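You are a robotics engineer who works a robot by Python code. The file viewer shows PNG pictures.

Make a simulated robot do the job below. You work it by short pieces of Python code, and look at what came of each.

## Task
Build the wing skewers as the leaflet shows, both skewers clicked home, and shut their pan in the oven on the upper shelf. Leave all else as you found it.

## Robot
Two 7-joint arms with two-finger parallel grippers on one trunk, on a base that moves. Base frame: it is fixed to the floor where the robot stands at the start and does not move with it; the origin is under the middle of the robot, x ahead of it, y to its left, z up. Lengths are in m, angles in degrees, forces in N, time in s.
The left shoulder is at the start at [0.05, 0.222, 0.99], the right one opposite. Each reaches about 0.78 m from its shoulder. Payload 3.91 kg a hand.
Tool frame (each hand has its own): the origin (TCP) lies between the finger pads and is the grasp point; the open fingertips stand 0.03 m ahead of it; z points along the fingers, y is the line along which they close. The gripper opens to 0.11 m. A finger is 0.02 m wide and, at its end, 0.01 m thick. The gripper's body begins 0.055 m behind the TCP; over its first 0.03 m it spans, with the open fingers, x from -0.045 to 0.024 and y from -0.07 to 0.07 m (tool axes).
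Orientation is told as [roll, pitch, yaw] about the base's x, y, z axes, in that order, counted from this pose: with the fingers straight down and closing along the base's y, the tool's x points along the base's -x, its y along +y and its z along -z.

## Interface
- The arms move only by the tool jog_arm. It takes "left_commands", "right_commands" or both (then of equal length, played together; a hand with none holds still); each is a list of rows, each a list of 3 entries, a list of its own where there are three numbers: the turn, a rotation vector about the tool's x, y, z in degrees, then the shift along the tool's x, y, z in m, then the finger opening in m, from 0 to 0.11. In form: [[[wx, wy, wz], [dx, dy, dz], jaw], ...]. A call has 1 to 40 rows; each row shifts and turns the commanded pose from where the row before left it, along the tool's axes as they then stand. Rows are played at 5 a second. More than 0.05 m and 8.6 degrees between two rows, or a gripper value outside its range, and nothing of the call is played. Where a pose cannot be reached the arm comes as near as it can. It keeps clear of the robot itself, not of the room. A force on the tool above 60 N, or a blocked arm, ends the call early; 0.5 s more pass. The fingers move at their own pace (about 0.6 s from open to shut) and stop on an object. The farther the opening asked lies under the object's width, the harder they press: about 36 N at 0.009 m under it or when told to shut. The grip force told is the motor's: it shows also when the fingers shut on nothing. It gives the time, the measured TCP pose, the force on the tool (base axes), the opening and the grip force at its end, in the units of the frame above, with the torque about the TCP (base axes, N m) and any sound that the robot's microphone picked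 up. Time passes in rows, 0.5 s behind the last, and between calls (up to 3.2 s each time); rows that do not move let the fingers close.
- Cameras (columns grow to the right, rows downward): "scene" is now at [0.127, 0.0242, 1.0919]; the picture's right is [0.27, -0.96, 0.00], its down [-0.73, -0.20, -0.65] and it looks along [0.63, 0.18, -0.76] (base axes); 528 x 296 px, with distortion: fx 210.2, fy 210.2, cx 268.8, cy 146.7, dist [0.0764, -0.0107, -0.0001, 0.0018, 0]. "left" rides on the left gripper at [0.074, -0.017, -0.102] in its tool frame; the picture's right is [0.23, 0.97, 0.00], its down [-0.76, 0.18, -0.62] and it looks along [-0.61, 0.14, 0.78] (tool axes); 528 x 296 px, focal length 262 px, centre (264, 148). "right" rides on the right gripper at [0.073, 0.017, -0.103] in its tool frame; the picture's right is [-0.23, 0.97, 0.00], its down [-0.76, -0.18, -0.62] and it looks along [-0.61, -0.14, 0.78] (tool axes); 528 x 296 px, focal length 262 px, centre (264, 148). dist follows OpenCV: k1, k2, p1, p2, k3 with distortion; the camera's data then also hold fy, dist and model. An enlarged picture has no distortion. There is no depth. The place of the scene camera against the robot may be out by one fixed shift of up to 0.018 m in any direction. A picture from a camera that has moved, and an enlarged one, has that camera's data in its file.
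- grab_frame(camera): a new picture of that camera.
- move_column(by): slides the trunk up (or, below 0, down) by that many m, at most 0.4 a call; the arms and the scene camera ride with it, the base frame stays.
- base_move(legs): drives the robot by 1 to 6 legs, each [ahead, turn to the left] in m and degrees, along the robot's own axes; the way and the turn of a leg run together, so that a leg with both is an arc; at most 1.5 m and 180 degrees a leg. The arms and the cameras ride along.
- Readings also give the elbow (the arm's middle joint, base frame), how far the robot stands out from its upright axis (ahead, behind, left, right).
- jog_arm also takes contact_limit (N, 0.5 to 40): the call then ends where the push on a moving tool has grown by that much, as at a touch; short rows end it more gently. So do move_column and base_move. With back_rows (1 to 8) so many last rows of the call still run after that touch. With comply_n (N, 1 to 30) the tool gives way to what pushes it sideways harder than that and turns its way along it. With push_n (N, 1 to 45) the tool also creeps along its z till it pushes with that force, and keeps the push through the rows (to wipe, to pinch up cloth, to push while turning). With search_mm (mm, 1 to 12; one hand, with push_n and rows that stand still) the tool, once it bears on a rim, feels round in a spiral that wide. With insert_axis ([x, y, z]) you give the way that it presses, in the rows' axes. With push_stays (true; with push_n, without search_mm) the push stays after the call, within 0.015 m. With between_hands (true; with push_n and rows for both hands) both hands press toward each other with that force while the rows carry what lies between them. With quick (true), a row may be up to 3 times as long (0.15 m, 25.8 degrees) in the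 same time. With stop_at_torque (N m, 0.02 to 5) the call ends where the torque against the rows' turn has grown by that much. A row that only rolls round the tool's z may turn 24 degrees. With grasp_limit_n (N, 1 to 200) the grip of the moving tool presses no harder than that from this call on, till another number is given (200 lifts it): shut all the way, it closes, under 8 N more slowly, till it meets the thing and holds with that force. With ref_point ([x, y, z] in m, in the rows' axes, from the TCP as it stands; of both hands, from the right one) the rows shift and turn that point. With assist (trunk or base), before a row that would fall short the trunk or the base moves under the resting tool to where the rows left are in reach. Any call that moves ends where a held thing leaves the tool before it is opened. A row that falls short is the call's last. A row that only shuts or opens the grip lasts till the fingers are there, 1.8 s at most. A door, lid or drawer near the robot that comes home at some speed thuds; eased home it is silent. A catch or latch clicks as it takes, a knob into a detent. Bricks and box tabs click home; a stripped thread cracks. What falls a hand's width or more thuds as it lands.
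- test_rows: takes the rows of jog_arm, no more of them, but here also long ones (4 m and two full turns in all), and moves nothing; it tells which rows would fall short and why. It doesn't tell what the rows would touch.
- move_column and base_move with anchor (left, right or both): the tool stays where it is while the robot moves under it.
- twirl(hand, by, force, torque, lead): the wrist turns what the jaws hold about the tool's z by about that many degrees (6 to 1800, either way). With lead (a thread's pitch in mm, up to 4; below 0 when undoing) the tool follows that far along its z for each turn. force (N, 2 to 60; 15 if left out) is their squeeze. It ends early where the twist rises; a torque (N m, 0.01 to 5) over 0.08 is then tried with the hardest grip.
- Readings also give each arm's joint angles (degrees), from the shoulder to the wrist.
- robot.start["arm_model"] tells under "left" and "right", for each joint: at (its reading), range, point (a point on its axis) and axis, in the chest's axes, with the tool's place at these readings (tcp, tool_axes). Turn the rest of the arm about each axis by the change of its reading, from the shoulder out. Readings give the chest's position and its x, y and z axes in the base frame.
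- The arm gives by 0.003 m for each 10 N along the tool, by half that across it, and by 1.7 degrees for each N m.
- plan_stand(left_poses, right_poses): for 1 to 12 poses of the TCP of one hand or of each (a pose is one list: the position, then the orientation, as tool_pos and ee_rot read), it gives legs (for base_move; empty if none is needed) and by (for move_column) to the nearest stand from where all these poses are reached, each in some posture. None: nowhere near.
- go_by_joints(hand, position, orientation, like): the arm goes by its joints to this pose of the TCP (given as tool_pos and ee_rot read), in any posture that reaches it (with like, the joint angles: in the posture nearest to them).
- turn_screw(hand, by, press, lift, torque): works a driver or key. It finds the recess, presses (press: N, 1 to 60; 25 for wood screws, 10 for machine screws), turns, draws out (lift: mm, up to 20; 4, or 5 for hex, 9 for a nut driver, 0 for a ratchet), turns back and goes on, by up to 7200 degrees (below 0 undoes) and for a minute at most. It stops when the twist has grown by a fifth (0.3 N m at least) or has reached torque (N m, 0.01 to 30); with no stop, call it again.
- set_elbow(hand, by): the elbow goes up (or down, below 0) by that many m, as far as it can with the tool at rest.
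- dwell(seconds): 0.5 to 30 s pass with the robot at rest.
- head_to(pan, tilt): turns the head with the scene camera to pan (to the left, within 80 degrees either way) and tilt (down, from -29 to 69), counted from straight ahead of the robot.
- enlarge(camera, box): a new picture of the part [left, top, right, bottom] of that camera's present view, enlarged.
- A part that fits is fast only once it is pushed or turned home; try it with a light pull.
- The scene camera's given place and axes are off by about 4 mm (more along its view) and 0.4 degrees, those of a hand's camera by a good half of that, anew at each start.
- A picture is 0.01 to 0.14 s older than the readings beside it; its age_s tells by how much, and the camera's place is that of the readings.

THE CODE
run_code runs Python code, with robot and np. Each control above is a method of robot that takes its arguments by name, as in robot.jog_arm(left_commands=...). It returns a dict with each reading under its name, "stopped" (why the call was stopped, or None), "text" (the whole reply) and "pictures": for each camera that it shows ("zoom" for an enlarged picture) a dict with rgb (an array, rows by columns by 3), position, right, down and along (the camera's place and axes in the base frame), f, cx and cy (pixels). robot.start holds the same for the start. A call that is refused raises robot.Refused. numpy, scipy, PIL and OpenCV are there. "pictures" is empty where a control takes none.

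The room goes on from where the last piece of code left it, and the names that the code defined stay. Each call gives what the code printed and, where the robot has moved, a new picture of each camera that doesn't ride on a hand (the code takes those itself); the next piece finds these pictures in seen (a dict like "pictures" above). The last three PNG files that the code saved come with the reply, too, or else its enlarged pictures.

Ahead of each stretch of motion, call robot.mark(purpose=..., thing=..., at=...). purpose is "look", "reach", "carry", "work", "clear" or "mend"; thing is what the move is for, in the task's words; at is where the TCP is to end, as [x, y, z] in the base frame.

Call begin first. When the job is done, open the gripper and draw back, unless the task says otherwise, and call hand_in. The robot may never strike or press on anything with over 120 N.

Request:
begin()

```text
The code runs in /workdir/runs/start0.
time: 0.0
left_tool_pos: [0.509, 0.2296, 0.6213]
left_ee_rot: [0.0, -0.1, -0.1]
left_contact_force: [-0.4, -0.2, -0.3]
left_torque: [-0.01, 0.02, -0.01]
left_width: 0.1102
left_grasp_force: 0.0
left_joint angles: [50.8, 32.8, -58.4, 73.6, 57.1, -87.7, 32.3]
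left_elbow: [0.2585, 0.3695, 0.8335]
right_tool_pos: [0.4539, -0.1623, 0.7007]
right_ee_rot: [-0.1, 0.0, 0.0]
right_contact_force: [1.0, -0.7, -0.4]
right_torque: [-0.03, -0.01, -0.05]
right_width: 0.1099
right_grasp_force: 0.0
right_joint angles: [60.8, 36.7, -69.1, 96.3, -112.7, 94.7, -125.6]
right_elbow: [0.2716, -0.3856, 0.8737]
trunk travel left (down, up): [-0.232, 0.251]
robot x, y, heading: [0.0022, -0.0, 0.0]
stands out: [0.556, 0.293, 0.443, 0.455]
chest position: [-0.0006, 0.0001, 0.9902]
chest axes: [[1.0, 0.0, 0.0], [0.0, 1.0, 0.0], [0.0, 0.0, 1.0]]
head pan, tilt: [15.5, 49.2]
at 0 s; pictures: scene
```

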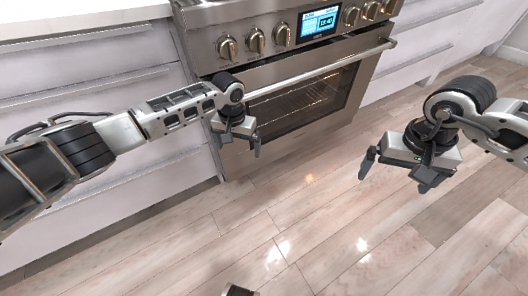

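```python
import json
s=robot.start
for k,v in s.items():
    if k not in('pictures','text'): print(k,v)
print({k:(v if k!='rgb' else v.shape) for k,v in s['pictures']['scene'].items()})
robot.mark(purpose="look", thing="counter, leaflet and pan", at=[0.509,0.23,0.62])
r=robot.head_to(pan=20,tilt=15)
print(r['text'])
print(r.keys())
```

```text
stopped None
time 0.0
left_tool_pos [0.509, 0.2296, 0.6213]
left_ee_rot [0.0, -0.1, -0.1]
left_contact_force [-0.4, -0.2, -0.3]
left_torque [-0.01, 0.02, -0.01]
left_width 0.1102
left_grasp_force 0.0
left_joint angles [50.8, 32.8, -58.4, 73.6, 57.1, -87.7, 32.3]
left_elbow [0.2585, 0.3695, 0.8335]
right_tool_pos [0.4539, -0.1623, 0.7007]
right_ee_rot [-0.1, 0.0, 0.0]
right_contact_force [1.0, -0.7, -0.4]
right_torque [-0.03, -0.01, -0.05]
right_width 0.1099
right_grasp_force 0.0
right_joint angles [60.8, 36.7, -69.1, 96.3, -112.7, 94.7, -125.6]
right_elbow [0.2716, -0.3856, 0.8737]
trunk travel left (down, up) [-0.232, 0.251]
robot x, y, heading [0.0022, -0.0, 0.0]
stands out [0.556, 0.293, 0.443, 0.455]
chest position [-0.0006, 0.0001, 0.9902]
chest axes [[1.0, 0.0, 0.0], [0.0, 1.0, 0.0], [0.0, 0.0, 1.0]]
head pan, tilt [15.5, 49.2]
arm_model {'left': {'at': [50.78, 32.77, -58.38, 73.63, 57.12, -87.71, 32.34], 'range': [[-66.0, 170.0], [-23.0, 147.0], [-147.0, 147.0], [2.0, 144.0], [-164.0, 164.0], [-115.0, 115.0], [-172.0, 172.0]], 'point': [[0.05, 0.1578, 0.0], [0.05, 0.2222, 0.0], [0.1082, 0.2706, -0.0475], [0.2576, 0.369, -0.1559], [0.3441, 0.3342, -0.1705], [0.5094, 0.2296, -0.1783], [0.5094, 0.2296, -0.2333]], 'axis': [[0.0, -1.0, 0.0], [0.6323, 0.0, 0.7747], [-0.6514, -0.5413, 0.5317], [-0.3186, -0.4408, -0.8392], [-0.8443, 0.5343, 0.0399], [-0.5348, -0.845, 0.0], [0.0, 0.0, 1.0]], 'slides': [False, False, False, False, False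, False, False], 'tcp': [0.5094, 0.2296, -0.3683], 'tool_axes': [[-1.0, -0.0002, 0.0], [-0.0002, 1.0, 0.0], [0.0, 0.0, -1.0]]}, 'right': {'at': [60.8, 36.7, -69.14, 96.31, -112.69, 94.65, -125.61], 'range': [[-66.0, 170.0], [-23.0, 147.0], [-147.0, 147.0], [2.0, 144.0], [-164.0, 164.0], [-115.0, 115.0], [-172.0, 172.0]], 'point': [[0.05, -0.1578, 0.0], [0.05, -0.2222, 0.0], [0.1125, -0.2756, -0.0349], [0.2715, -0.3851, -0.1156], [0.3404, -0.3207, -0.1158], [0.454, -0.162, -0.0999], [0.454, -0.162, -0.1549]], 'axis': [[0.0, -1.0, 0.0], [-0.4879, 0.0, -0.8729], [0.6999, -0.5976, -0.3911], [0.2701, -0.2856, 0.9195], [0.5804, 0.8103, 0.0812], [-0.813, 0.5823, 0.0], [0.0, 0.0, -1.0]], 'slides': [False, False, False, False, False, False, False], 'tcp': [0.454, -0.162, -0.2899], 'tool_axes': [[-1.0, 0.0, 0.0], [0.0, 1.0, 0.0], [0.0, 0.0, -1.0]]}}
{'position': array([0.127 , 0.0242, 1.0919]), 'right': array([ 0.2681, -0.9634,  0.    ]), 'down': array([-0.729 , -0.2028, -0.6538]), 'along': array([ 0.6299,  0.1752, -0.7567]), 'f': 210.2, 'cx': 268.8, 'cy': 146.7, 'fy': 210.2, 'dist': array([ 0.0764, -0.0107, -0.0001,  0.0018,  0.    ]), 'model': 'radial', 'age_s': 0.045, 'rgb': (296, 528, 3)}
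time: 1.4
left_tool_pos: [0.509, 0.2296, 0.6213]
left_ee_rot: [0.0, -0.1, -0.1]
left_contact_force: [-0.4, 0.7, 0.3]
left_torque: [-0.03, -0.04, 0.01]
left_width: 0.1102
left_grasp_force: 0.1
left_joint angles: [50.8, 32.8, -58.4, 73.6, 57.1, -87.7, 32.3]
left_elbow: [0.2585, 0.3695, 0.8335]
right_tool_pos: [0.4539, -0.1623, 0.7007]
right_ee_rot: [-0.1, 0.0, 0.0]
right_contact_force: [0.5, 0.0, 1.4]
right_torque: [0.0, 0.01, 0.0]
right_width: 0.1099
right_grasp_force: 0.1
right_joint angles: [60.8, 36.7, -69.1, 96.3, -112.7, 94.7, -125.6]
right_elbow: [0.2716, -0.3856, 0.8737]
trunk travel left (down, up): [-0.232, 0.251]
robot x, y, heading: [0.0022, -0.0, 0.0]
stands out: [0.556, 0.293, 0.443, 0.455]
chest position: [-0.0006, 0.0001, 0.9902]
chest axes: [[1.0, 0.0, 0.0], [0.0, 1.0, 0.0], [0.0, 0.0, 1.0]]
head pan, tilt: [20.0, 15.0]
dict_keys(['stopped', 'text', 'time', 'left_tool_pos', 'left_ee_rot', 'left_contact_force', 'left_torque', 'left_width', 'left_grasp_force', 'left_joint angles', 'left_elbow', 'right_tool_pos', 'right_ee_rot', 'right_contact_force', 'right_torque', 'right_width', 'right_grasp_force', 'right_joint angles', 'right_elbow', 'trunk travel left (down, up)', 'robot x, y, heading', 'stands out', 'chest position', 'chest axes', 'head pan, tilt', 'pictures'])
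at 1 s; pictures: scene
```

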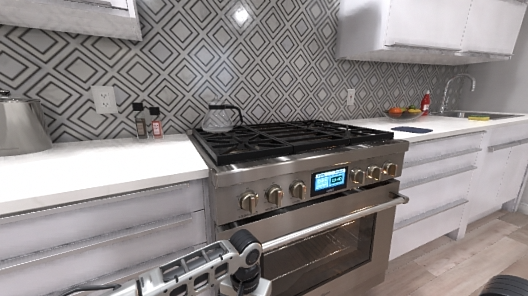

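```python
from PIL import Image
import cv2
def save(p,name,scale=1):
    im=Image.fromarray(p['rgb'].astype(np.uint8))
    if scale!=1: im=im.resize((int(im.width*scale),int(im.height*scale)),Image.LANCZOS)
    im.save(name)
P={}
P['s0']=robot.start['pictures']['scene']
P['s1']=seen['scene']
r=robot.head_to(pan=75,tilt=15)
p=robot.grab_frame(camera='scene')['pictures']['scene']; P['s2']=p
save(p,'a.png',2)
```

```text
at 3 s; pictures: scene, a.png
```

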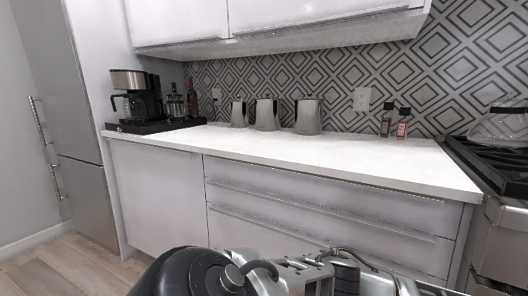

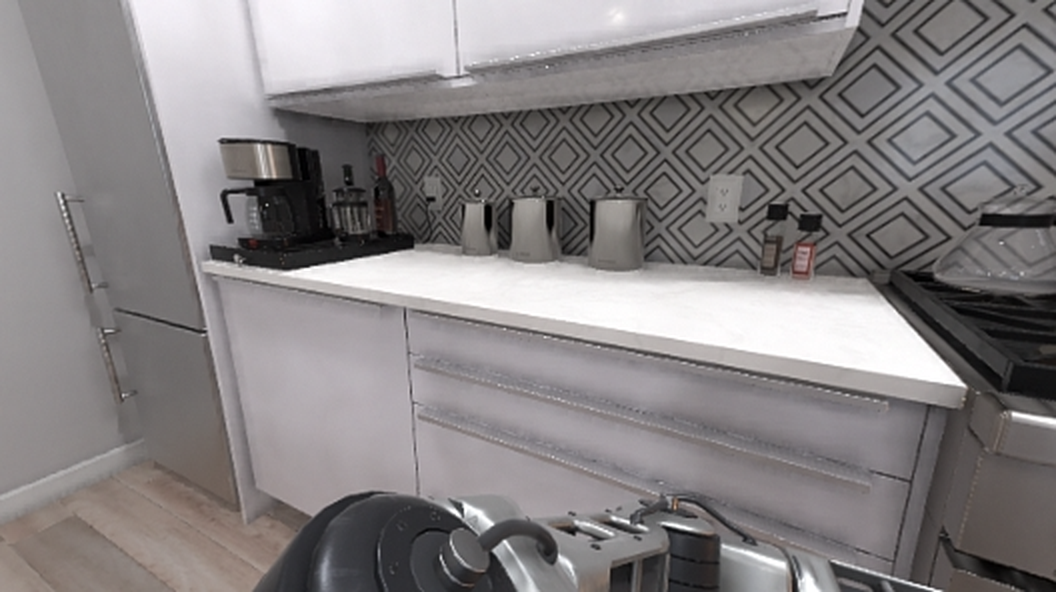

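```python
r=robot.head_to(pan=-70,tilt=15)
p=robot.grab_frame(camera='scene')['pictures']['scene']; P['s3']=p
save(p,'a.png',2)
```

```text
at 6 s; pictures: scene, a.png
```

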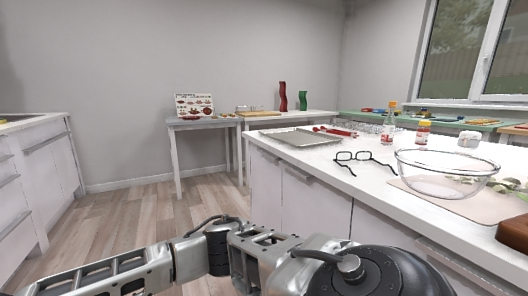

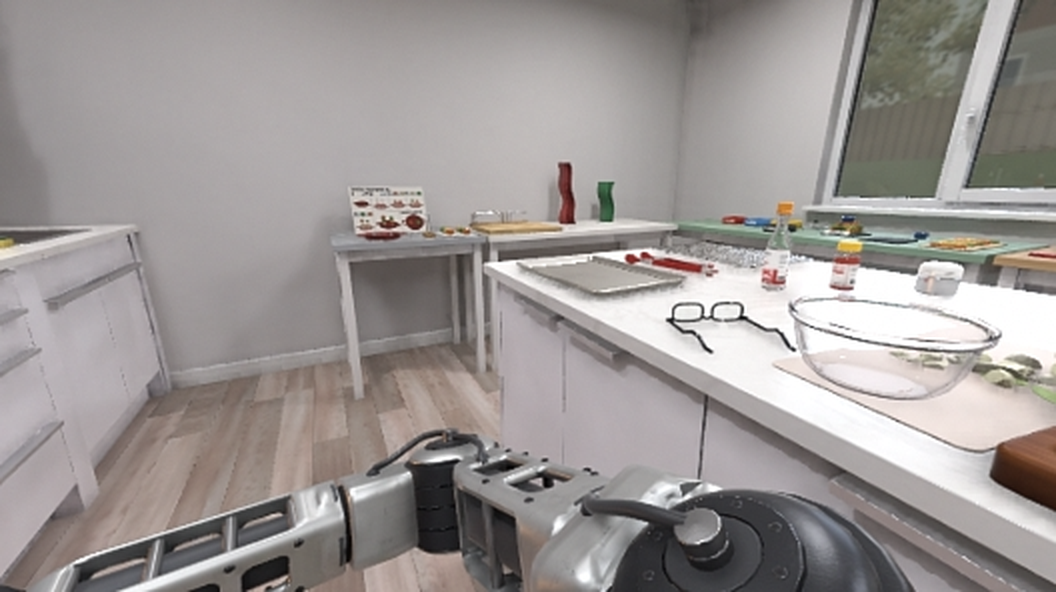

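```python
def zoom(cam,box,name=None,scale=2):
    r=robot.enlarge(camera=cam,box=list(box)); p=r['pictures']['zoom']
    if name: save(p,name,scale)
    return p
p=zoom('scene',[160,80,250,130],'a.png'); print(p['rgb'].shape,{k:v for k,v in p.items() if k!='rgb'})
p=zoom('scene',[150,70,330,210],'b.png'); print(p['rgb'].shape)
print({k:v for k,v in P['s3'].items() if k!='rgb'})
```

```text
(296, 528, 3) {'position': array([ 0.0783, -0.1052,  1.154 ]), 'right': array([-0.9396, -0.3421,  0.    ]), 'down': array([-0.0888,  0.2439, -0.9657]), 'along': array([ 0.3304, -0.9074, -0.2595]), 'f': 1250.5, 'cx': 637.9, 'cy': 393.9, 'age_s': 0.031}
(296, 528, 3)
{'position': array([ 0.0783, -0.1052,  1.154 ]), 'right': array([-0.9396, -0.3421,  0.    ]), 'down': array([-0.0888,  0.2439, -0.9657]), 'along': array([ 0.3304, -0.9074, -0.2595]), 'f': 210.2, 'cx': 268.8, 'cy': 146.7, 'fy': 210.2, 'dist': array([ 0.0764, -0.0107, -0.0001,  0.0018,  0.    ]), 'model': 'radial', 'age_s': 0.031}
at 6 s; pictures: a.png, b.png
```

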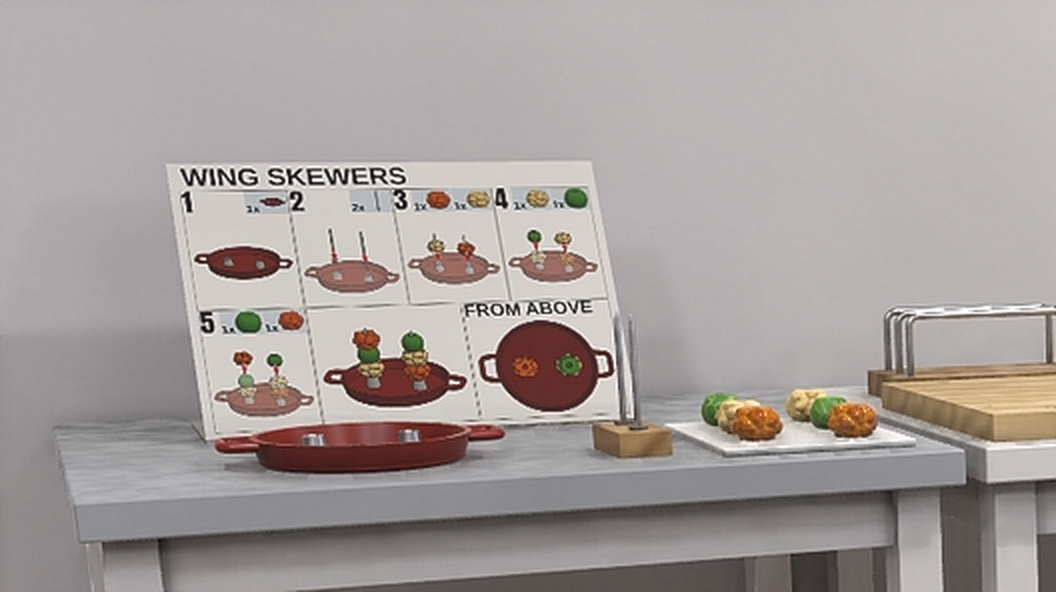

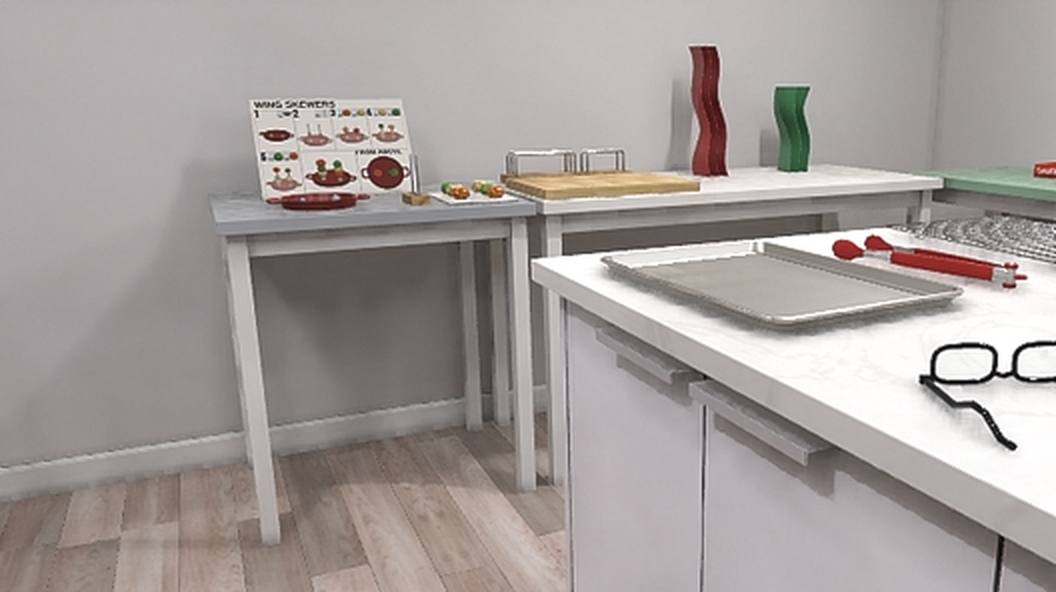

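```python
from scipy.spatial.transform import Rotation as Rot
np.set_printoptions(precision=4,suppress=True,linewidth=160)
def ray(p,u,v):
    f=p['f']; fy=p.get('fy',f)
    if 'dist' in p and p['dist'] is not None:
        K=np.array([[f,0,p['cx']],[0,fy,p['cy']],[0,0,1.]])
        x,y=cv2.undistortPointsIter(np.array([[[u,v]]],float),K,np.array(p['dist'],float),None,None,(3,100,1e-9))[0,0]
    else: x,y=(u-p['cx'])/f,(v-p['cy'])/fy
    d=np.array(p['right'])*x+np.array(p['down'])*y+np.array(p['along'])
    return np.array(p['position'],float),d/np.linalg.norm(d)
def onz(p,u,v,z):
    o,d=ray(p,u,v); return o+d*(z-o[2])/d[2]
def onplane(p,u,v,p0,n):
    o,d=ray(p,u,v); return o+d*np.dot(np.array(p0)-o,n)/np.dot(d,n)
def proj(p,X):
    X=np.array(X,float)-p['position']; z=X@p['along']; x=X@p['right']/z; y=X@p['down']/z
    if 'dist' in p and p['dist'] is not None:
        k1,k2,p1,p2,k3=p['dist']; r2=x*x+y*y; k=1+k1*r2+k2*r2*r2+k3*r2**3
        x,y=x*k+2*p1*x*y+p2*(r2+2*x*x), y*k+p1*(r2+2*y*y)+2*p2*x*y
    return np.stack([p['f']*x+p['cx'],p.get('fy',p['f'])*y+p['cy']],-1)
def tri(obs):
    A=np.zeros((3,3));b=np.zeros(3);L=[]
    for p,u,v in obs:
        o,d=ray(p,u,v);M=np.eye(3)-np.outer(d,d);A+=M;b+=M@o;L.append((o,M))
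    X=np.linalg.solve(A,b)
    return X,[float(np.linalg.norm(M@(X-o))) for o,M in L]
P['z1']=p
print('table legs',onz(p,271/2,544/2,0),onz(p,526/2,490/2,0),onz(p,474/2,430/2,0))
s3=P['s3']
print('wall',onz(s3,175/2,388/2,0),onz(s3,340/2,361/2,0),onz(s3,450/2,341/2,0))
print('cab foot',onz(s3,88/2,508/2,0),onz(s3,160/2,394/2,0))
for z in (0.9,0.92):
    print('island',z,onz(s3,485/2,264/2,z),onz(s3,700/2,365/2,z),onz(s3,1050/2,528/2,z),onz(s3,650/2,249/2,z))
    print('counter',onz(s3,136/2,226/2,z),onz(s3,0,261/2,z))
    s1=P['s1']; print('counter',onz(s1,208,169,z),onz(s1,0,203,z),onz(s1,410,138,z),onz(s1,527,116,z))
s0=P['s0']
print('oven foot',onz(s0,222,182,0),onz(s0,428,87,0),onz(s0,490,55,0))
p=zoom('scene',[170,88,218,120],'a.png')
```

```text
table legs [ 1.7107 -1.7427 -0.    ] [ 1.2384 -2.2542  0.    ] [ 1.6251 -2.6144  0.    ]
wall [ 2.7626 -1.5199  0.    ] [ 2.1812 -2.0932  0.    ] [ 1.693  -2.6383  0.    ]
cab foot [ 2.0468 -0.8277  0.    ] [ 2.7611 -1.4498  0.    ]
island 0.9 [ 0.6789 -1.2713  0.9   ] [ 0.0529 -0.7055  0.9   ] [-0.1781 -0.498   0.9   ] [ 0.2234 -1.7485  0.9   ]
counter [ 2.777  -1.5343  0.9   ] [ 2.0072 -0.7968  0.9   ]
counter [0.6981 0.4557 0.9   ] [0.3719 0.7639 0.9   ] [ 1.4638 -0.2813  0.9   ] [ 2.7705 -1.3844  0.9   ]
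island 0.92 [ 0.6316 -1.1795  0.92  ] [ 0.0549 -0.6583  0.92  ] [-0.1579 -0.4671  0.92  ] [ 0.212  -1.6191  0.92  ]
counter [ 2.5645 -1.4218  0.92  ] [ 1.8554 -0.7424  0.92  ]
counter [0.6546 0.4229 0.92  ] [0.354  0.7068 0.92  ] [ 1.36   -0.2562  0.92  ] [ 2.5639 -1.2725  0.92  ]
oven foot [0.6927 0.4717 0.    ] [ 2.0548 -0.857   0.    ] [ 2.7641 -1.4935  0.    ]
at 6 s; pictures: a.png
```

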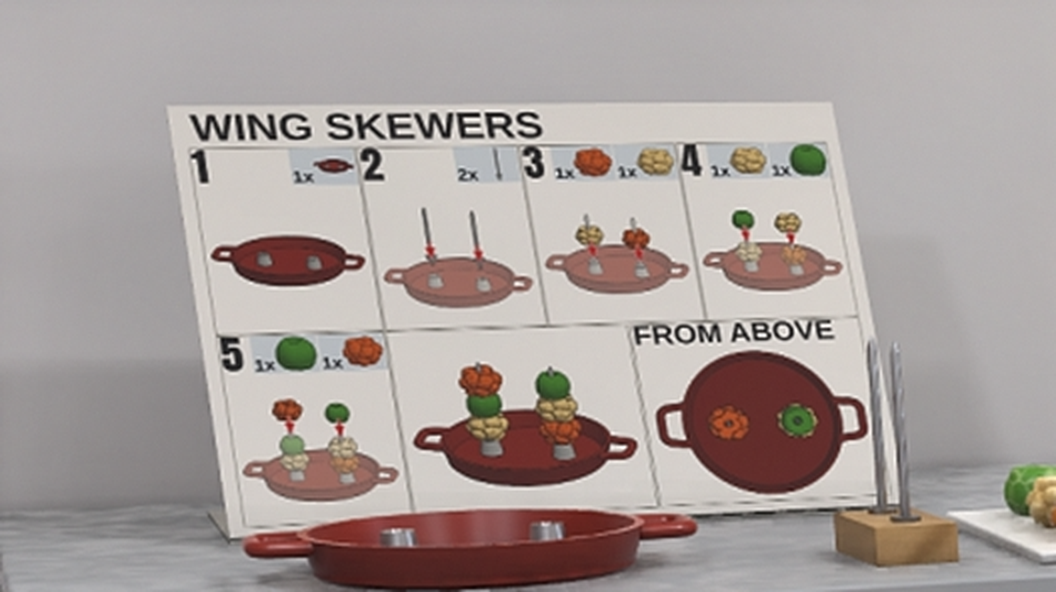

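```python
robot.mark(purpose="look", thing="oven", at=[0.509,0.23,0.62])
r=robot.head_to(pan=0,tilt=30)
p=robot.grab_frame(camera='scene')['pictures']['scene']; P['s4']=p
P['o1']=zoom('scene',[110,60,400,240],'a.png')
P['o2']=zoom('scene',[190,130,320,230],'b.png')
P['o3']=zoom('scene',[220,100,300,145],'c.png')
```

```text
at 8 s; pictures: scene, a.png, b.png, c.png
```

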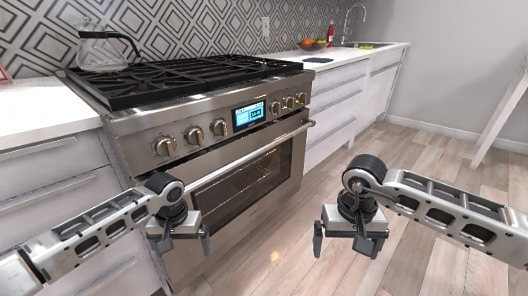

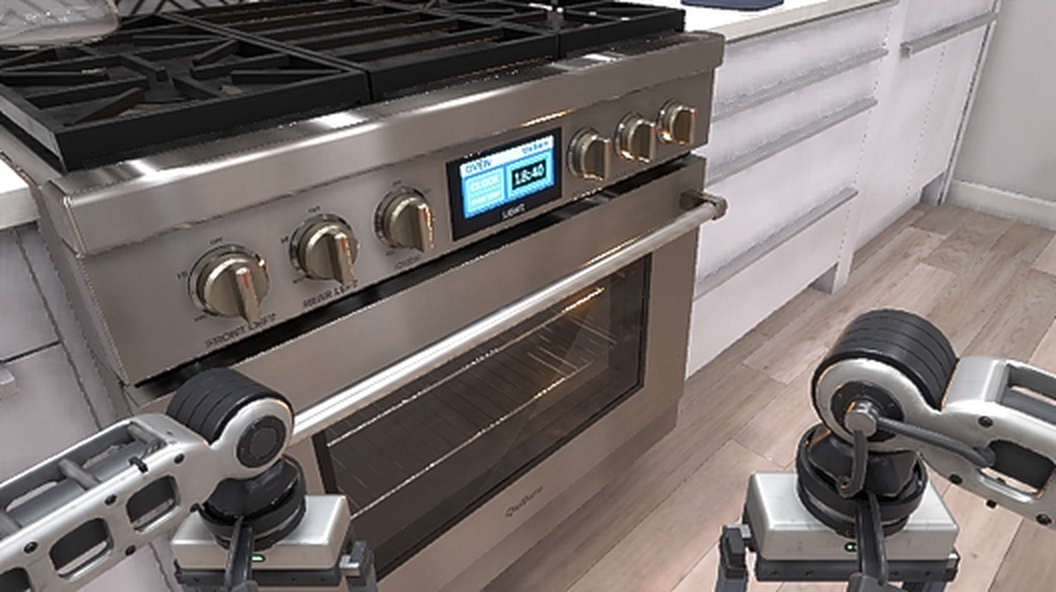

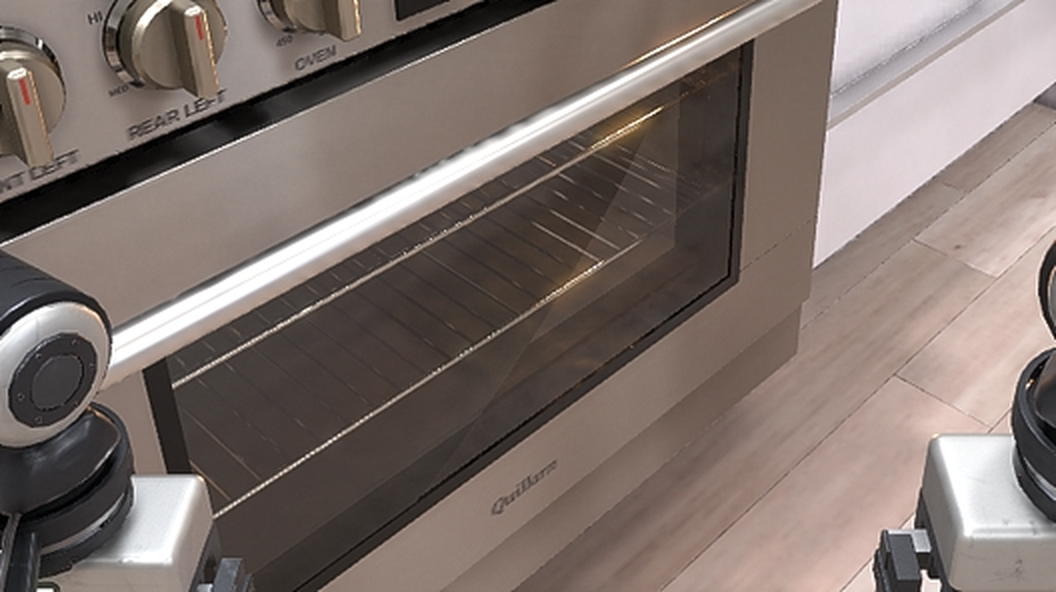

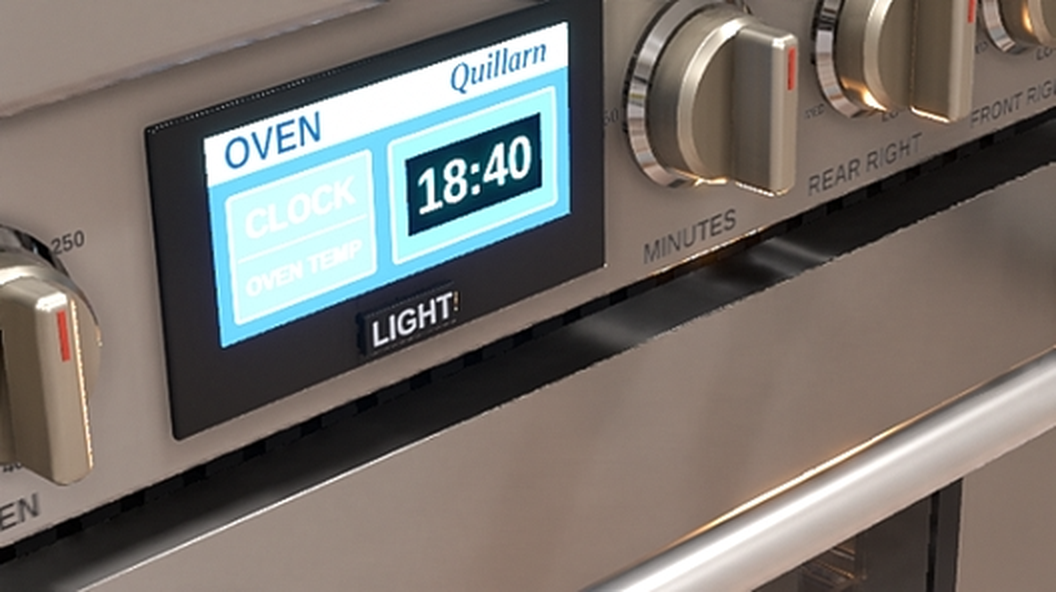

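```python
TH=np.radians(-43.7)
def room(X,th=None):
    th=TH if th is None else th
    X=np.array(X,float); return np.array([X[0]*np.cos(th)+X[1]*np.sin(th),-X[0]*np.sin(th)+X[1]*np.cos(th),X[2]])
def unroom(X,th=None):
    th=TH if th is None else th
    X=np.array(X,float); return np.array([X[0]*np.cos(th)-X[1]*np.sin(th),X[0]*np.sin(th)+X[1]*np.cos(th),X[2]])
o1,o2=P['o1'],P['o2']
print('kick',room(onz(o2,797/2,353/2,0)),room(onz(o2,520/2,587/2,0)))
Vn=unroom([0,1,0])
for V in(0.72,0.75):
    print(V)
    for nm,(pp,u,v) in {'door TR':(o1,705,157),'door BR':(o2,808,298),'win BR':(o2,738,283),'door TL':(o1,135,410),'panel TR':(o1,724,37)}.items():
        print(nm,room(onplane(pp,u/2,v/2,Vn*V,Vn)))
    print('handle',room(onplane(o1,718/2,208/2,Vn*(V-0.06),Vn)),room(onplane(o1,300/2,428/2,Vn*(V-0.06),Vn)))
    print('upper',room(onplane(o2,175/2,385/2,Vn*(V+0.08),Vn)),room(onplane(o2,660/2,110/2,Vn*(V+0.08),Vn)))
    print('lower',room(onplane(o2,218/2,512/2,Vn*(V+0.08),Vn)),room(onplane(o2,600/2,265/2,Vn*(V+0.08),Vn)))
pl=robot.grab_frame(camera='left')['pictures']['left']; pr=robot.grab_frame(camera='right')['pictures']['right']
save(pl,'a.png',2);save(pr,'b.png',2)
print({k:v for k,v in pl.items() if k!='rgb'})
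```

```text
kick [1.1999 0.8009 0.    ] [0.6941 0.7941 0.    ]
0.72
door TR [1.0811 0.72   0.7207]
door BR [1.0852 0.72   0.2052]
win BR [0.9487 0.72   0.3051]
door TL [0.1892 0.72   0.715 ]
panel TR [1.1013 0.72   0.9121]
handle [1.041  0.66   0.6582] [0.3037 0.66   0.6572]
upper [0.3841 0.8    0.4917] [0.9108 0.8    0.4975]
lower [0.3947 0.8    0.3523] [0.8253 0.8    0.3547]
0.75
door TR [1.1284 0.75   0.7011]
door BR [1.1327 0.75   0.1605]
win BR [0.9896 0.75   0.2653]
door TL [0.1932 0.75   0.6951]
panel TR [1.1496 0.75   0.9017]
handle [1.0912 0.69   0.6331] [0.3143 0.69   0.632 ]
upper [0.3961 0.83   0.4645] [0.9454 0.83   0.4706]
lower [0.4071 0.83   0.3191] [0.8561 0.83   0.3216]
{'position': array([0.4346, 0.2127, 0.7247]), 'right': array([-0.2281,  0.9736,  0.0002]), 'down': array([0.7602, 0.178 , 0.6249]), 'along': array([ 0.6083,  0.1427, -0.7808]), 'f': 261.9, 'cx': 264.0, 'cy': 148.0, 'age_s': 0.048}
at 8 s; pictures: a.png, b.png
```

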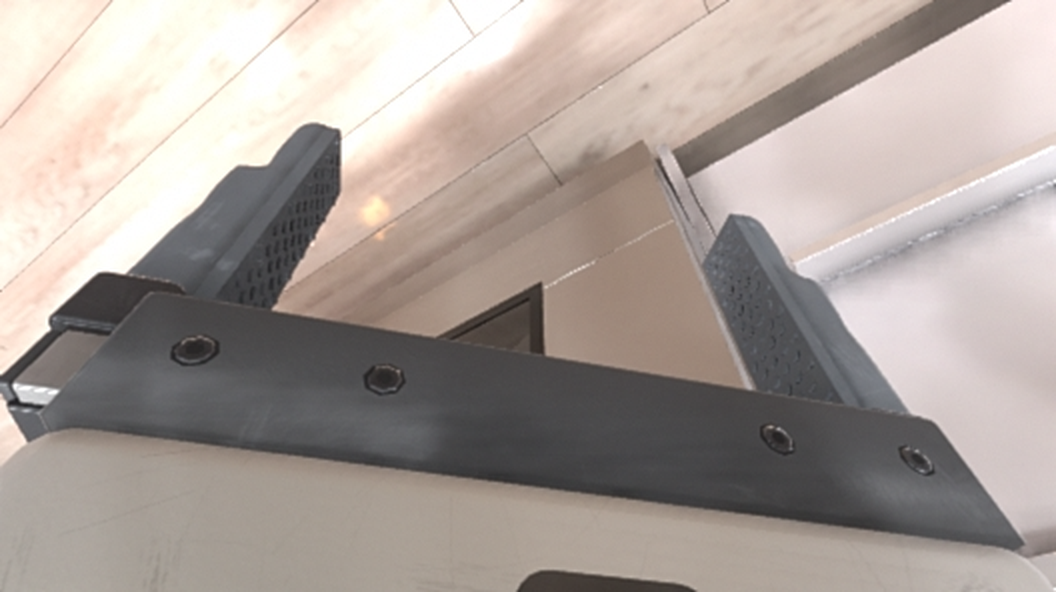

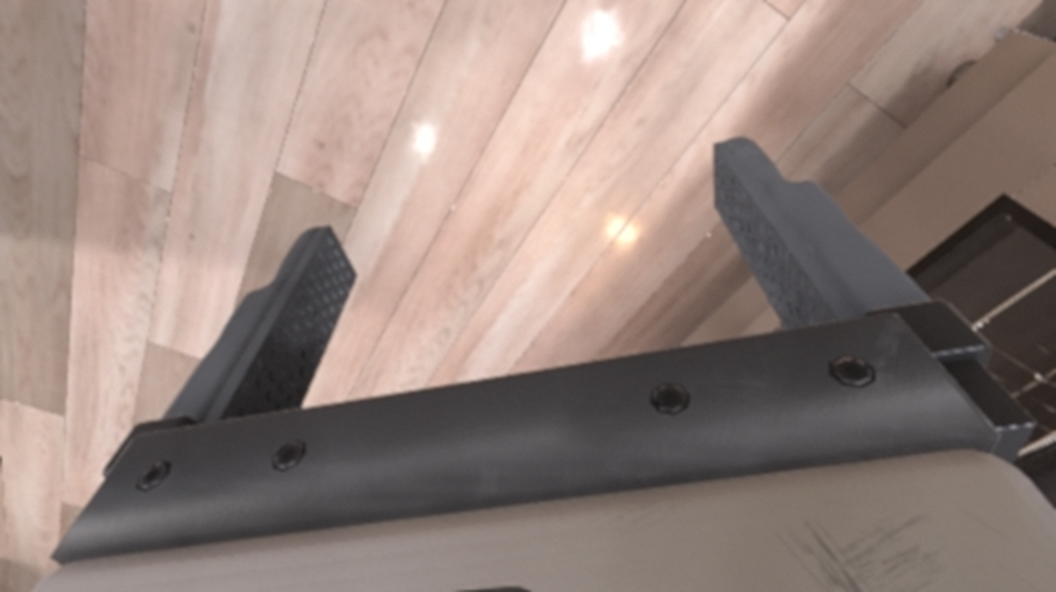

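```python
z1=P['z1']; Un=unroom([1,0,0])
print(room(onz(z1,271/2,544/2,0)),room(onz(z1,526/2,490/2,0)))
for nm,(u,v) in {'FL':(216,222),'FR':(536,203)}.items():
    print(nm,room(onplane(z1,u/2,v/2,Un*2.42,Un)))
for nm,(u,v,U) in {'pan':(318,208,2.55),'block':(416,204,2.55),'sk top':(414,154,2.55),'plate':(475,199,2.58),'leaflet top':(325,99,2.85)}.items():
    print(nm,room(onplane(z1,u/2,v/2,Un*U,Un)))

R0=np.diag([-1.,1,-1])
def rpy2R(e): return Rot.from_euler('xyz',e,degrees=True).as_matrix()@R0
def R2rpy(R): return Rot.from_matrix(R@R0.T).as_euler('xyz',degrees=True)
ST={}
def upd(r):
    for k,v in r.items():
        if k not in('pictures',): ST[k]=v
    return r
upd(r)
def pose(h): return np.array(ST[h+'_tool_pos'],float),rpy2R(ST[h+'_ee_rot'])
def brief(r,hs=('left','right')):
    print('t',r.get('time'),'stopped:',r.get('stopped'),'base',r.get('robot x, y, heading'),'chest z',r['chest position'][2] if 'chest position' in r else None)
    for h in hs:
        print(' ',h,'room',room(r[h+'_tool_pos']),'rpy',r[h+'_ee_rot'],'F',room(r[h+'_contact_force']).round(1),'T',r[h+'_torque'],'w',r[h+'_width'],'g',r[h+'_grasp_force'],'q',r[h+'_joint angles'],'elb',room(r[h+'_elbow']).round(3))
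    known=('time','left_','right_','trunk travel','robot x','stands out','chest ','head pan')
    ex=[l for l in r['text'].split('\n') if l and not l.startswith(known)]
    if ex: print('  TEXT:',ex)
def poses2rows(p0,R0_,seq):
    rows=[];p,R=p0,R0_
    for (q,Q,w) in seq:
        rows.append([[float(a) for a in Rot.from_matrix(R.T@Q).as_rotvec(degrees=True)],[float(a) for a in R.T@(q-p)],float(w)]);p,R=q,Q
    return rows
print(robot.test_rows(left_commands=[[[0,0,0],[0.13,0,-0.25],0.11]],right_commands=[[[0,0,0],[0.07,-0.05,-0.17],0.11]])['text'])
print([m for m in dir(robot) if not m.startswith('_')])
```

```text
[ 2.4408 -0.078  -0.    ] [ 2.4527 -0.7741  0.    ]
FL [ 2.42   -0.0436  0.843 ]
FR [ 2.42   -0.8219  0.8422]
pan [ 2.55   -0.2829  0.8453]
block [ 2.55   -0.5307  0.8411]
sk top [ 2.55   -0.5342  0.9724]
plate [ 2.58   -0.7001  0.8417]
leaflet top [ 2.85   -0.3612  1.1095]
every row is in reach
['Refused', 'start']
at 8 s; pictures: scene
```

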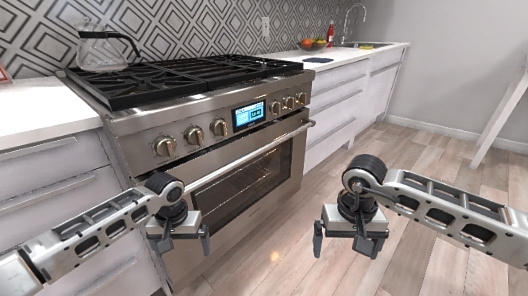

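```python
from scipy.spatial.transform import Slerp
from scipy.interpolate import PchipInterpolator, CubicSpline
def ease(n):
    t=np.arange(1,n+1)/n
    if n<4: return t
    a=0.25; v=1/(1-a)
    return np.where(t<a,v*t*t/(2*a),np.where(t>1-a,1-v*(1-t)**2/(2*a),v*(t-a/2)))
def dense(p0,Ra,w0,wps,step=0.04,dang=7.5,blend=0.0):
    # wps: list of (p,R,w); polyline with rounded corners, in 'row' units
    ps=[np.array(p0,float)]+[np.array(w[0],float) for w in wps]; Rs=[Ra]+[w[1] for w in wps]; ws=[w0]+[w[2] for w in wps]
    s=[0]
    for i in range(1,len(ps)):
        s.append(s[-1]+max(np.linalg.norm(ps[i]-ps[i-1])/step,np.degrees(Rot.from_matrix(Rs[i-1].T@Rs[i]).magnitude())/dang,1e-3))
    s=np.array(s); ps=np.array(ps); sl=Slerp(s,Rot.from_matrix(np.array(Rs)))
    def lin(t): return np.array([np.interp(t,s,ps[:,k]) for k in range(3)])
    def f(t):
        t=min(max(t,0),s[-1]); p=lin(t)
        for i in range(1,len(s)-1):
            b=min(blend/step,(s[i]-s[i-1])/2,(s[i+1]-s[i])/2)
            if b>0 and abs(t-s[i])<b:
                u=(t-s[i]+b)/(2*b); p=(1-u)**2*lin(s[i]-b)+2*u*(1-u)*ps[i]+u*u*lin(s[i]+b)
        return p,sl([t]).as_matrix()[0],float(np.interp(t,s,ws))
    return f,s[-1]
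CMD={h:[*pose(h),0.11] for h in('left','right')}
def resync(h=None):
    for k in([h] if h else ['left','right']): CMD[k][0],CMD[k][1]=pose(k)
def plan(left=None,right=None,step=0.04,dang=7.5,blend=0.03,hold=0,nmin=1):
    fs={}
    for h,w in(('left',left),('right',right)):
        if w is not None: fs[h]=dense(*CMD[h],w,step,dang,blend)
    L=max(v[1] for v in fs.values()); n=int(np.ceil(L))
    if n>=3: n=int(np.ceil(L/0.75))
    n=max(n,nmin); e=ease(n)
    seq={h:[f(t*l) for t in e]+[f(l)]*hold for h,(f,l) in fs.items()}
    return seq
def test(seq):
    a={h+'_commands':poses2rows(CMD[h][0],CMD[h][1],s if len(s)<=40 else s[::-2][::-1]) for h,s in seq.items()}
    return robot.test_rows(**a)['text']
def play(seq,quiet=False,**kw):
    n=len(next(iter(seq.values())))
    for i in range(0,n,40):
        a={h+'_commands':poses2rows(CMD[h][0],CMD[h][1],s[i:i+40]) for h,s in seq.items()}
        r=upd(robot.jog_arm(**a,**kw))
        for h,s in seq.items():
            q=s[i:i+40][-1]; CMD[h]=[q[0].copy(),q[1].copy(),q[2]]
            if r['stopped'] or any(k in kw for k in('comply_n','push_n')): resync(h)
        if r['stopped']: break
    if not quiet:
        brief(r,list(seq))
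        for h in seq:
            p,R=pose(h); print('  err',h,((p-seq[h][-1][0])*1000).round(1),'mm',Rot.from_matrix(R@seq[h][-1][1].T).as_rotvec(degrees=True).round(2))
    return r
def go(left=None,right=None,step=0.04,dang=7.5,blend=0.03,hold=0,nmin=1,check=True,quiet=False,**kw):
    seq=plan(left,right,step,dang,blend,hold,nmin)
    if check:
        t=test(seq)
        if not t.startswith('every row is in reach'): print('TEST:',t); raise RuntimeError('not in reach')
    return play(seq,quiet,**kw)
robot.mark(purpose="reach", thing="skewers on the side table", at=[0.39,-0.28,1.06])
r=go(left=[([0.39,0.27,0.81],R0,0.11)],right=[([0.39,-0.28,0.81],R0,0.11)])
print(r['stands out'],r['pictures'].keys())
r=upd(robot.move_column(by=0.24)); brief(r); resync(); print(r['stands out'],r['trunk travel left (down, up)'])
```

```text
t 9.6 stopped: None base [0.0022, -0.0, 0.0] chest z 0.9903
  left room [0.0946 0.4647 0.8112] rpy [0.0, -0.1, -0.1] F [ 0.9  0.2 -1. ] T [0.01, -0.02, 0.0] w 0.1102 g 0.1 q [64.0, 60.9, -56.3, 116.3, 83.3, -104.8, 50.9] elb [-0.183  0.481  0.931]
  right room [0.4736 0.0663 0.8092] rpy [-0.1, 0.0, 0.0] F [-0.2 -0.2 -0.7] T [-0.02, -0.02, -0.01] w 0.1099 g 0.1 q [65.2, 63.0, -58.3, 116.4, -95.9, 103.1, -130.4] elb [ 0.473 -0.215  0.937]
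  TEXT: ["left joints allow a turn about the tool's z of: [220.0, -120.0]", "right joints allow a turn about the tool's z of: [300.0, -40.0]"]
  err left [-0.6  0.6  1.2] mm [-0.  -0.1 -0.1]
  err right [-1.8  0.7 -0.8] mm [-0.1  0.   0. ]
[0.438, 0.293, 0.545, 0.55] dict_keys([])
t 13.3 stopped: None base [0.0022, -0.0, 0.0] chest z 1.2297
  left room [0.0951 0.4651 1.051 ] rpy [0.0, -0.1, -0.1] F [-0.6  0.5  0.1] T [0.0, 0.01, -0.03] w 0.1102 g 0.1 q [64.1, 60.7, -56.4, 116.2, 83.4, -104.9, 50.9] elb [-0.186  0.481  1.166]
  right room [0.4743 0.0668 1.0481] rpy [-0.1, 0.0, 0.0] F [-0.6 -0.3  0.4] T [-0.02, 0.0, 0.03] w 0.1099 g 0.0 q [65.0, 63.0, -58.1, 116.3, -96.0, 103.2, -130.5] elb [ 0.47  -0.211  1.174]
[0.438, 0.293, 0.545, 0.55] [-0.472, 0.011]
at 13 s; pictures: scene
```

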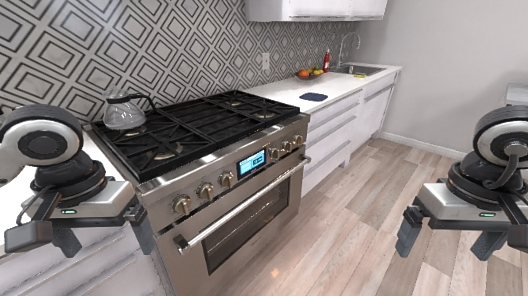

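```python
P['s5']=seen['scene']
P['o4']=zoom('scene',[120,130,360,290],'a.png')
P['o5']=zoom('scene',[170,170,320,280])
def sim_legs(U,V,phi,legs):
    out=[]
    for d,a in legs:
        if abs(a)<1e-6: U+=d*np.cos(np.radians(phi));V+=d*np.sin(np.radians(phi))
        else:
            R=d/np.radians(a);U+=R*(np.sin(np.radians(phi+a))-np.sin(np.radians(phi)));V-=R*(np.cos(np.radians(phi+a))-np.cos(np.radians(phi)))
        phi+=a; out.append((round(U,3),round(V,3),round(phi,1)))
    return out
def base_room():
    b=ST['robot x, y, heading']; q=room([b[0],b[1],0]); return q[0],q[1],b[2]-np.degrees(TH)
legs=[[0.30,-43.7],[1.10,0],[0.314,-60],[0.37,0],[0.21,60]]
print(sim_legs(*base_room(),legs))
robot.mark(purpose="reach", thing="skewers on the side table", at=[float(a) for a in unroom([2.38,-0.74,1.05])])
r=upd(robot.base_move(legs=legs)); brief(r); resync(); print(base_room())
p=robot.grab_frame(camera='scene')['pictures']['scene']; P['t0']=p; save(p,'b.png',2)
```

```text
[(np.float64(0.273), np.float64(0.11), np.float64(0.0)), (np.float64(1.373), np.float64(0.11), np.float64(0.0)), (np.float64(1.633), np.float64(-0.039), np.float64(-60.0)), (np.float64(1.818), np.float64(-0.36), np.float64(-60.0)), (np.float64(1.992), np.float64(-0.46), np.float64(0.0))]
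t 28.3 stopped: None base [1.148, -1.71, -41.3] chest z 1.2297
  left room [ 2.3926 -0.1559  1.0504] rpy [0.0, 0.1, -41.3] F [ 0.8 -0.3  0.7] T [-0.03, 0.0, 0.0] w 0.1102 g 0.0 q [64.0, 60.9, -56.2, 116.2, 83.4, -104.8, 50.8] elb [2.191 0.039 1.168]
  right room [ 2.4127 -0.7055  1.0487] rpy [0.0, 0.0, -41.3] F [-0.2 -0.1  0.2] T [0.01, 0.0, 0.04] w 0.1099 g 0.1 q [65.0, 63.0, -58.0, 116.3, -96.0, 103.3, -130.5] elb [ 2.222 -0.913  1.176]
(np.float64(2.011375206445612), np.float64(-0.4431408115891281), np.float64(2.4000000000000057))
at 28 s; pictures: scene, a.png, b.png
```

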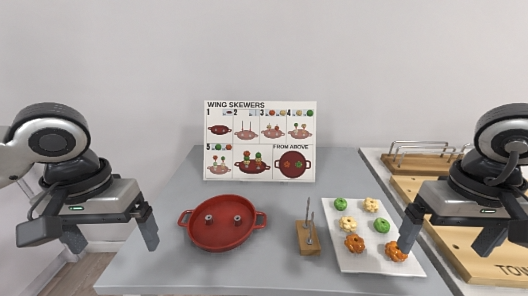

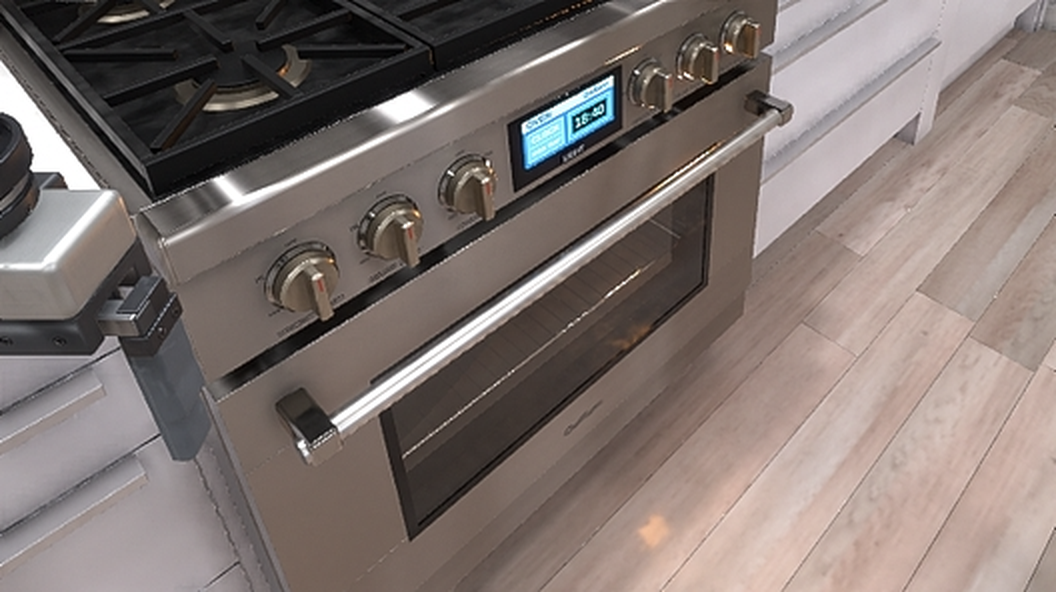

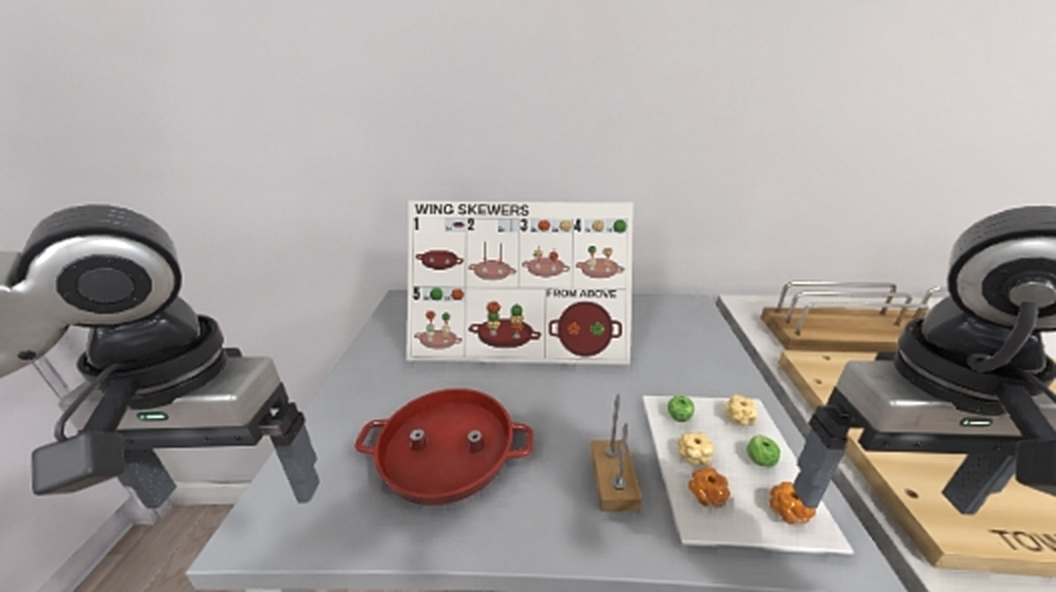

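```python
zoom('scene',[185,95,335,185],'a.png')
zoom('scene',[225,105,320,148],'b.png')
zoom('scene',[200,140,320,185],'c.png')
```

```text
at 28 s; pictures: a.png, b.png, c.png
```

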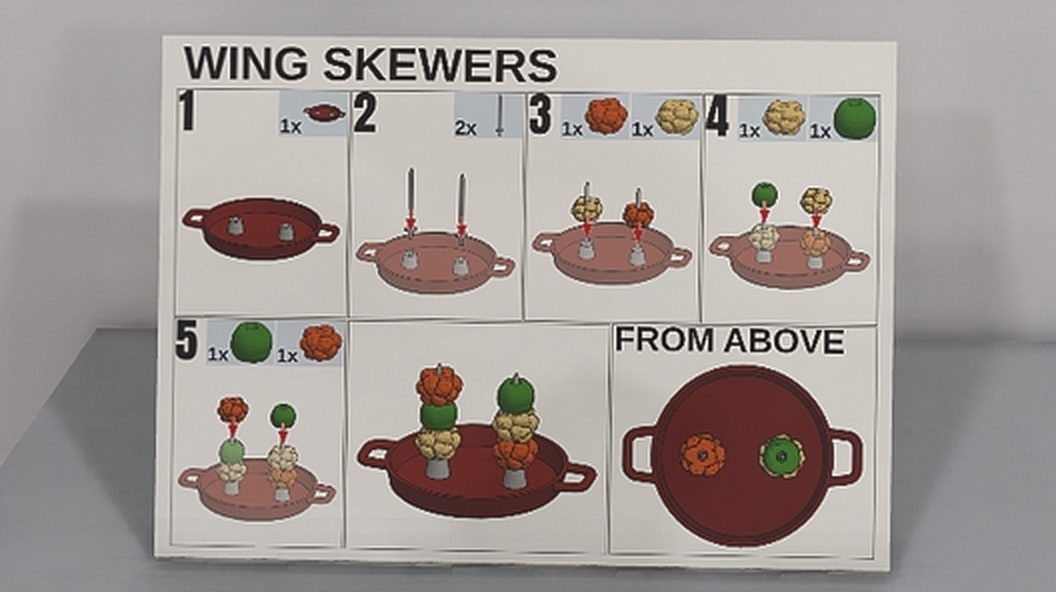

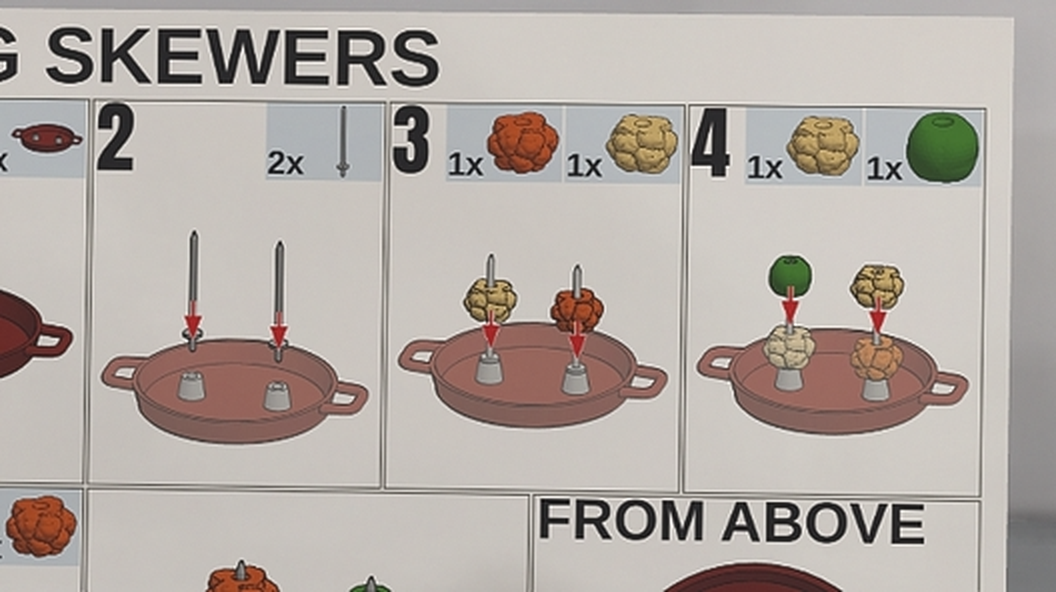

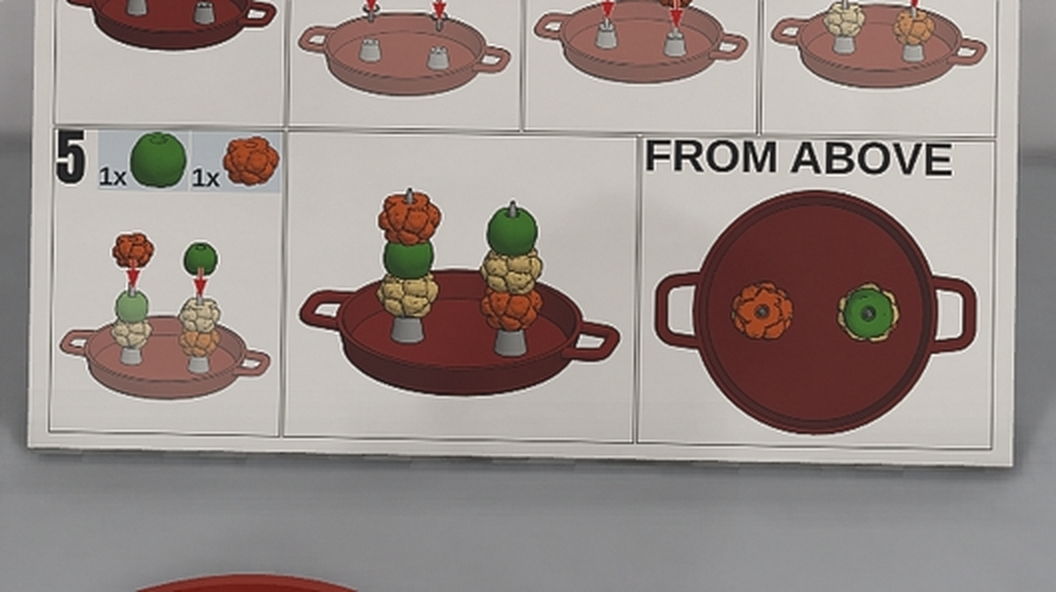

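```python
P['pan0']=zoom('scene',[165,190,280,255],'a.png')
P['sk0']=zoom('scene',[255,192,365,258],'b.png')
P['pl0']=zoom('scene',[300,192,440,272],'c.png')
```

```text
at 28 s; pictures: a.png, b.png, c.png
```

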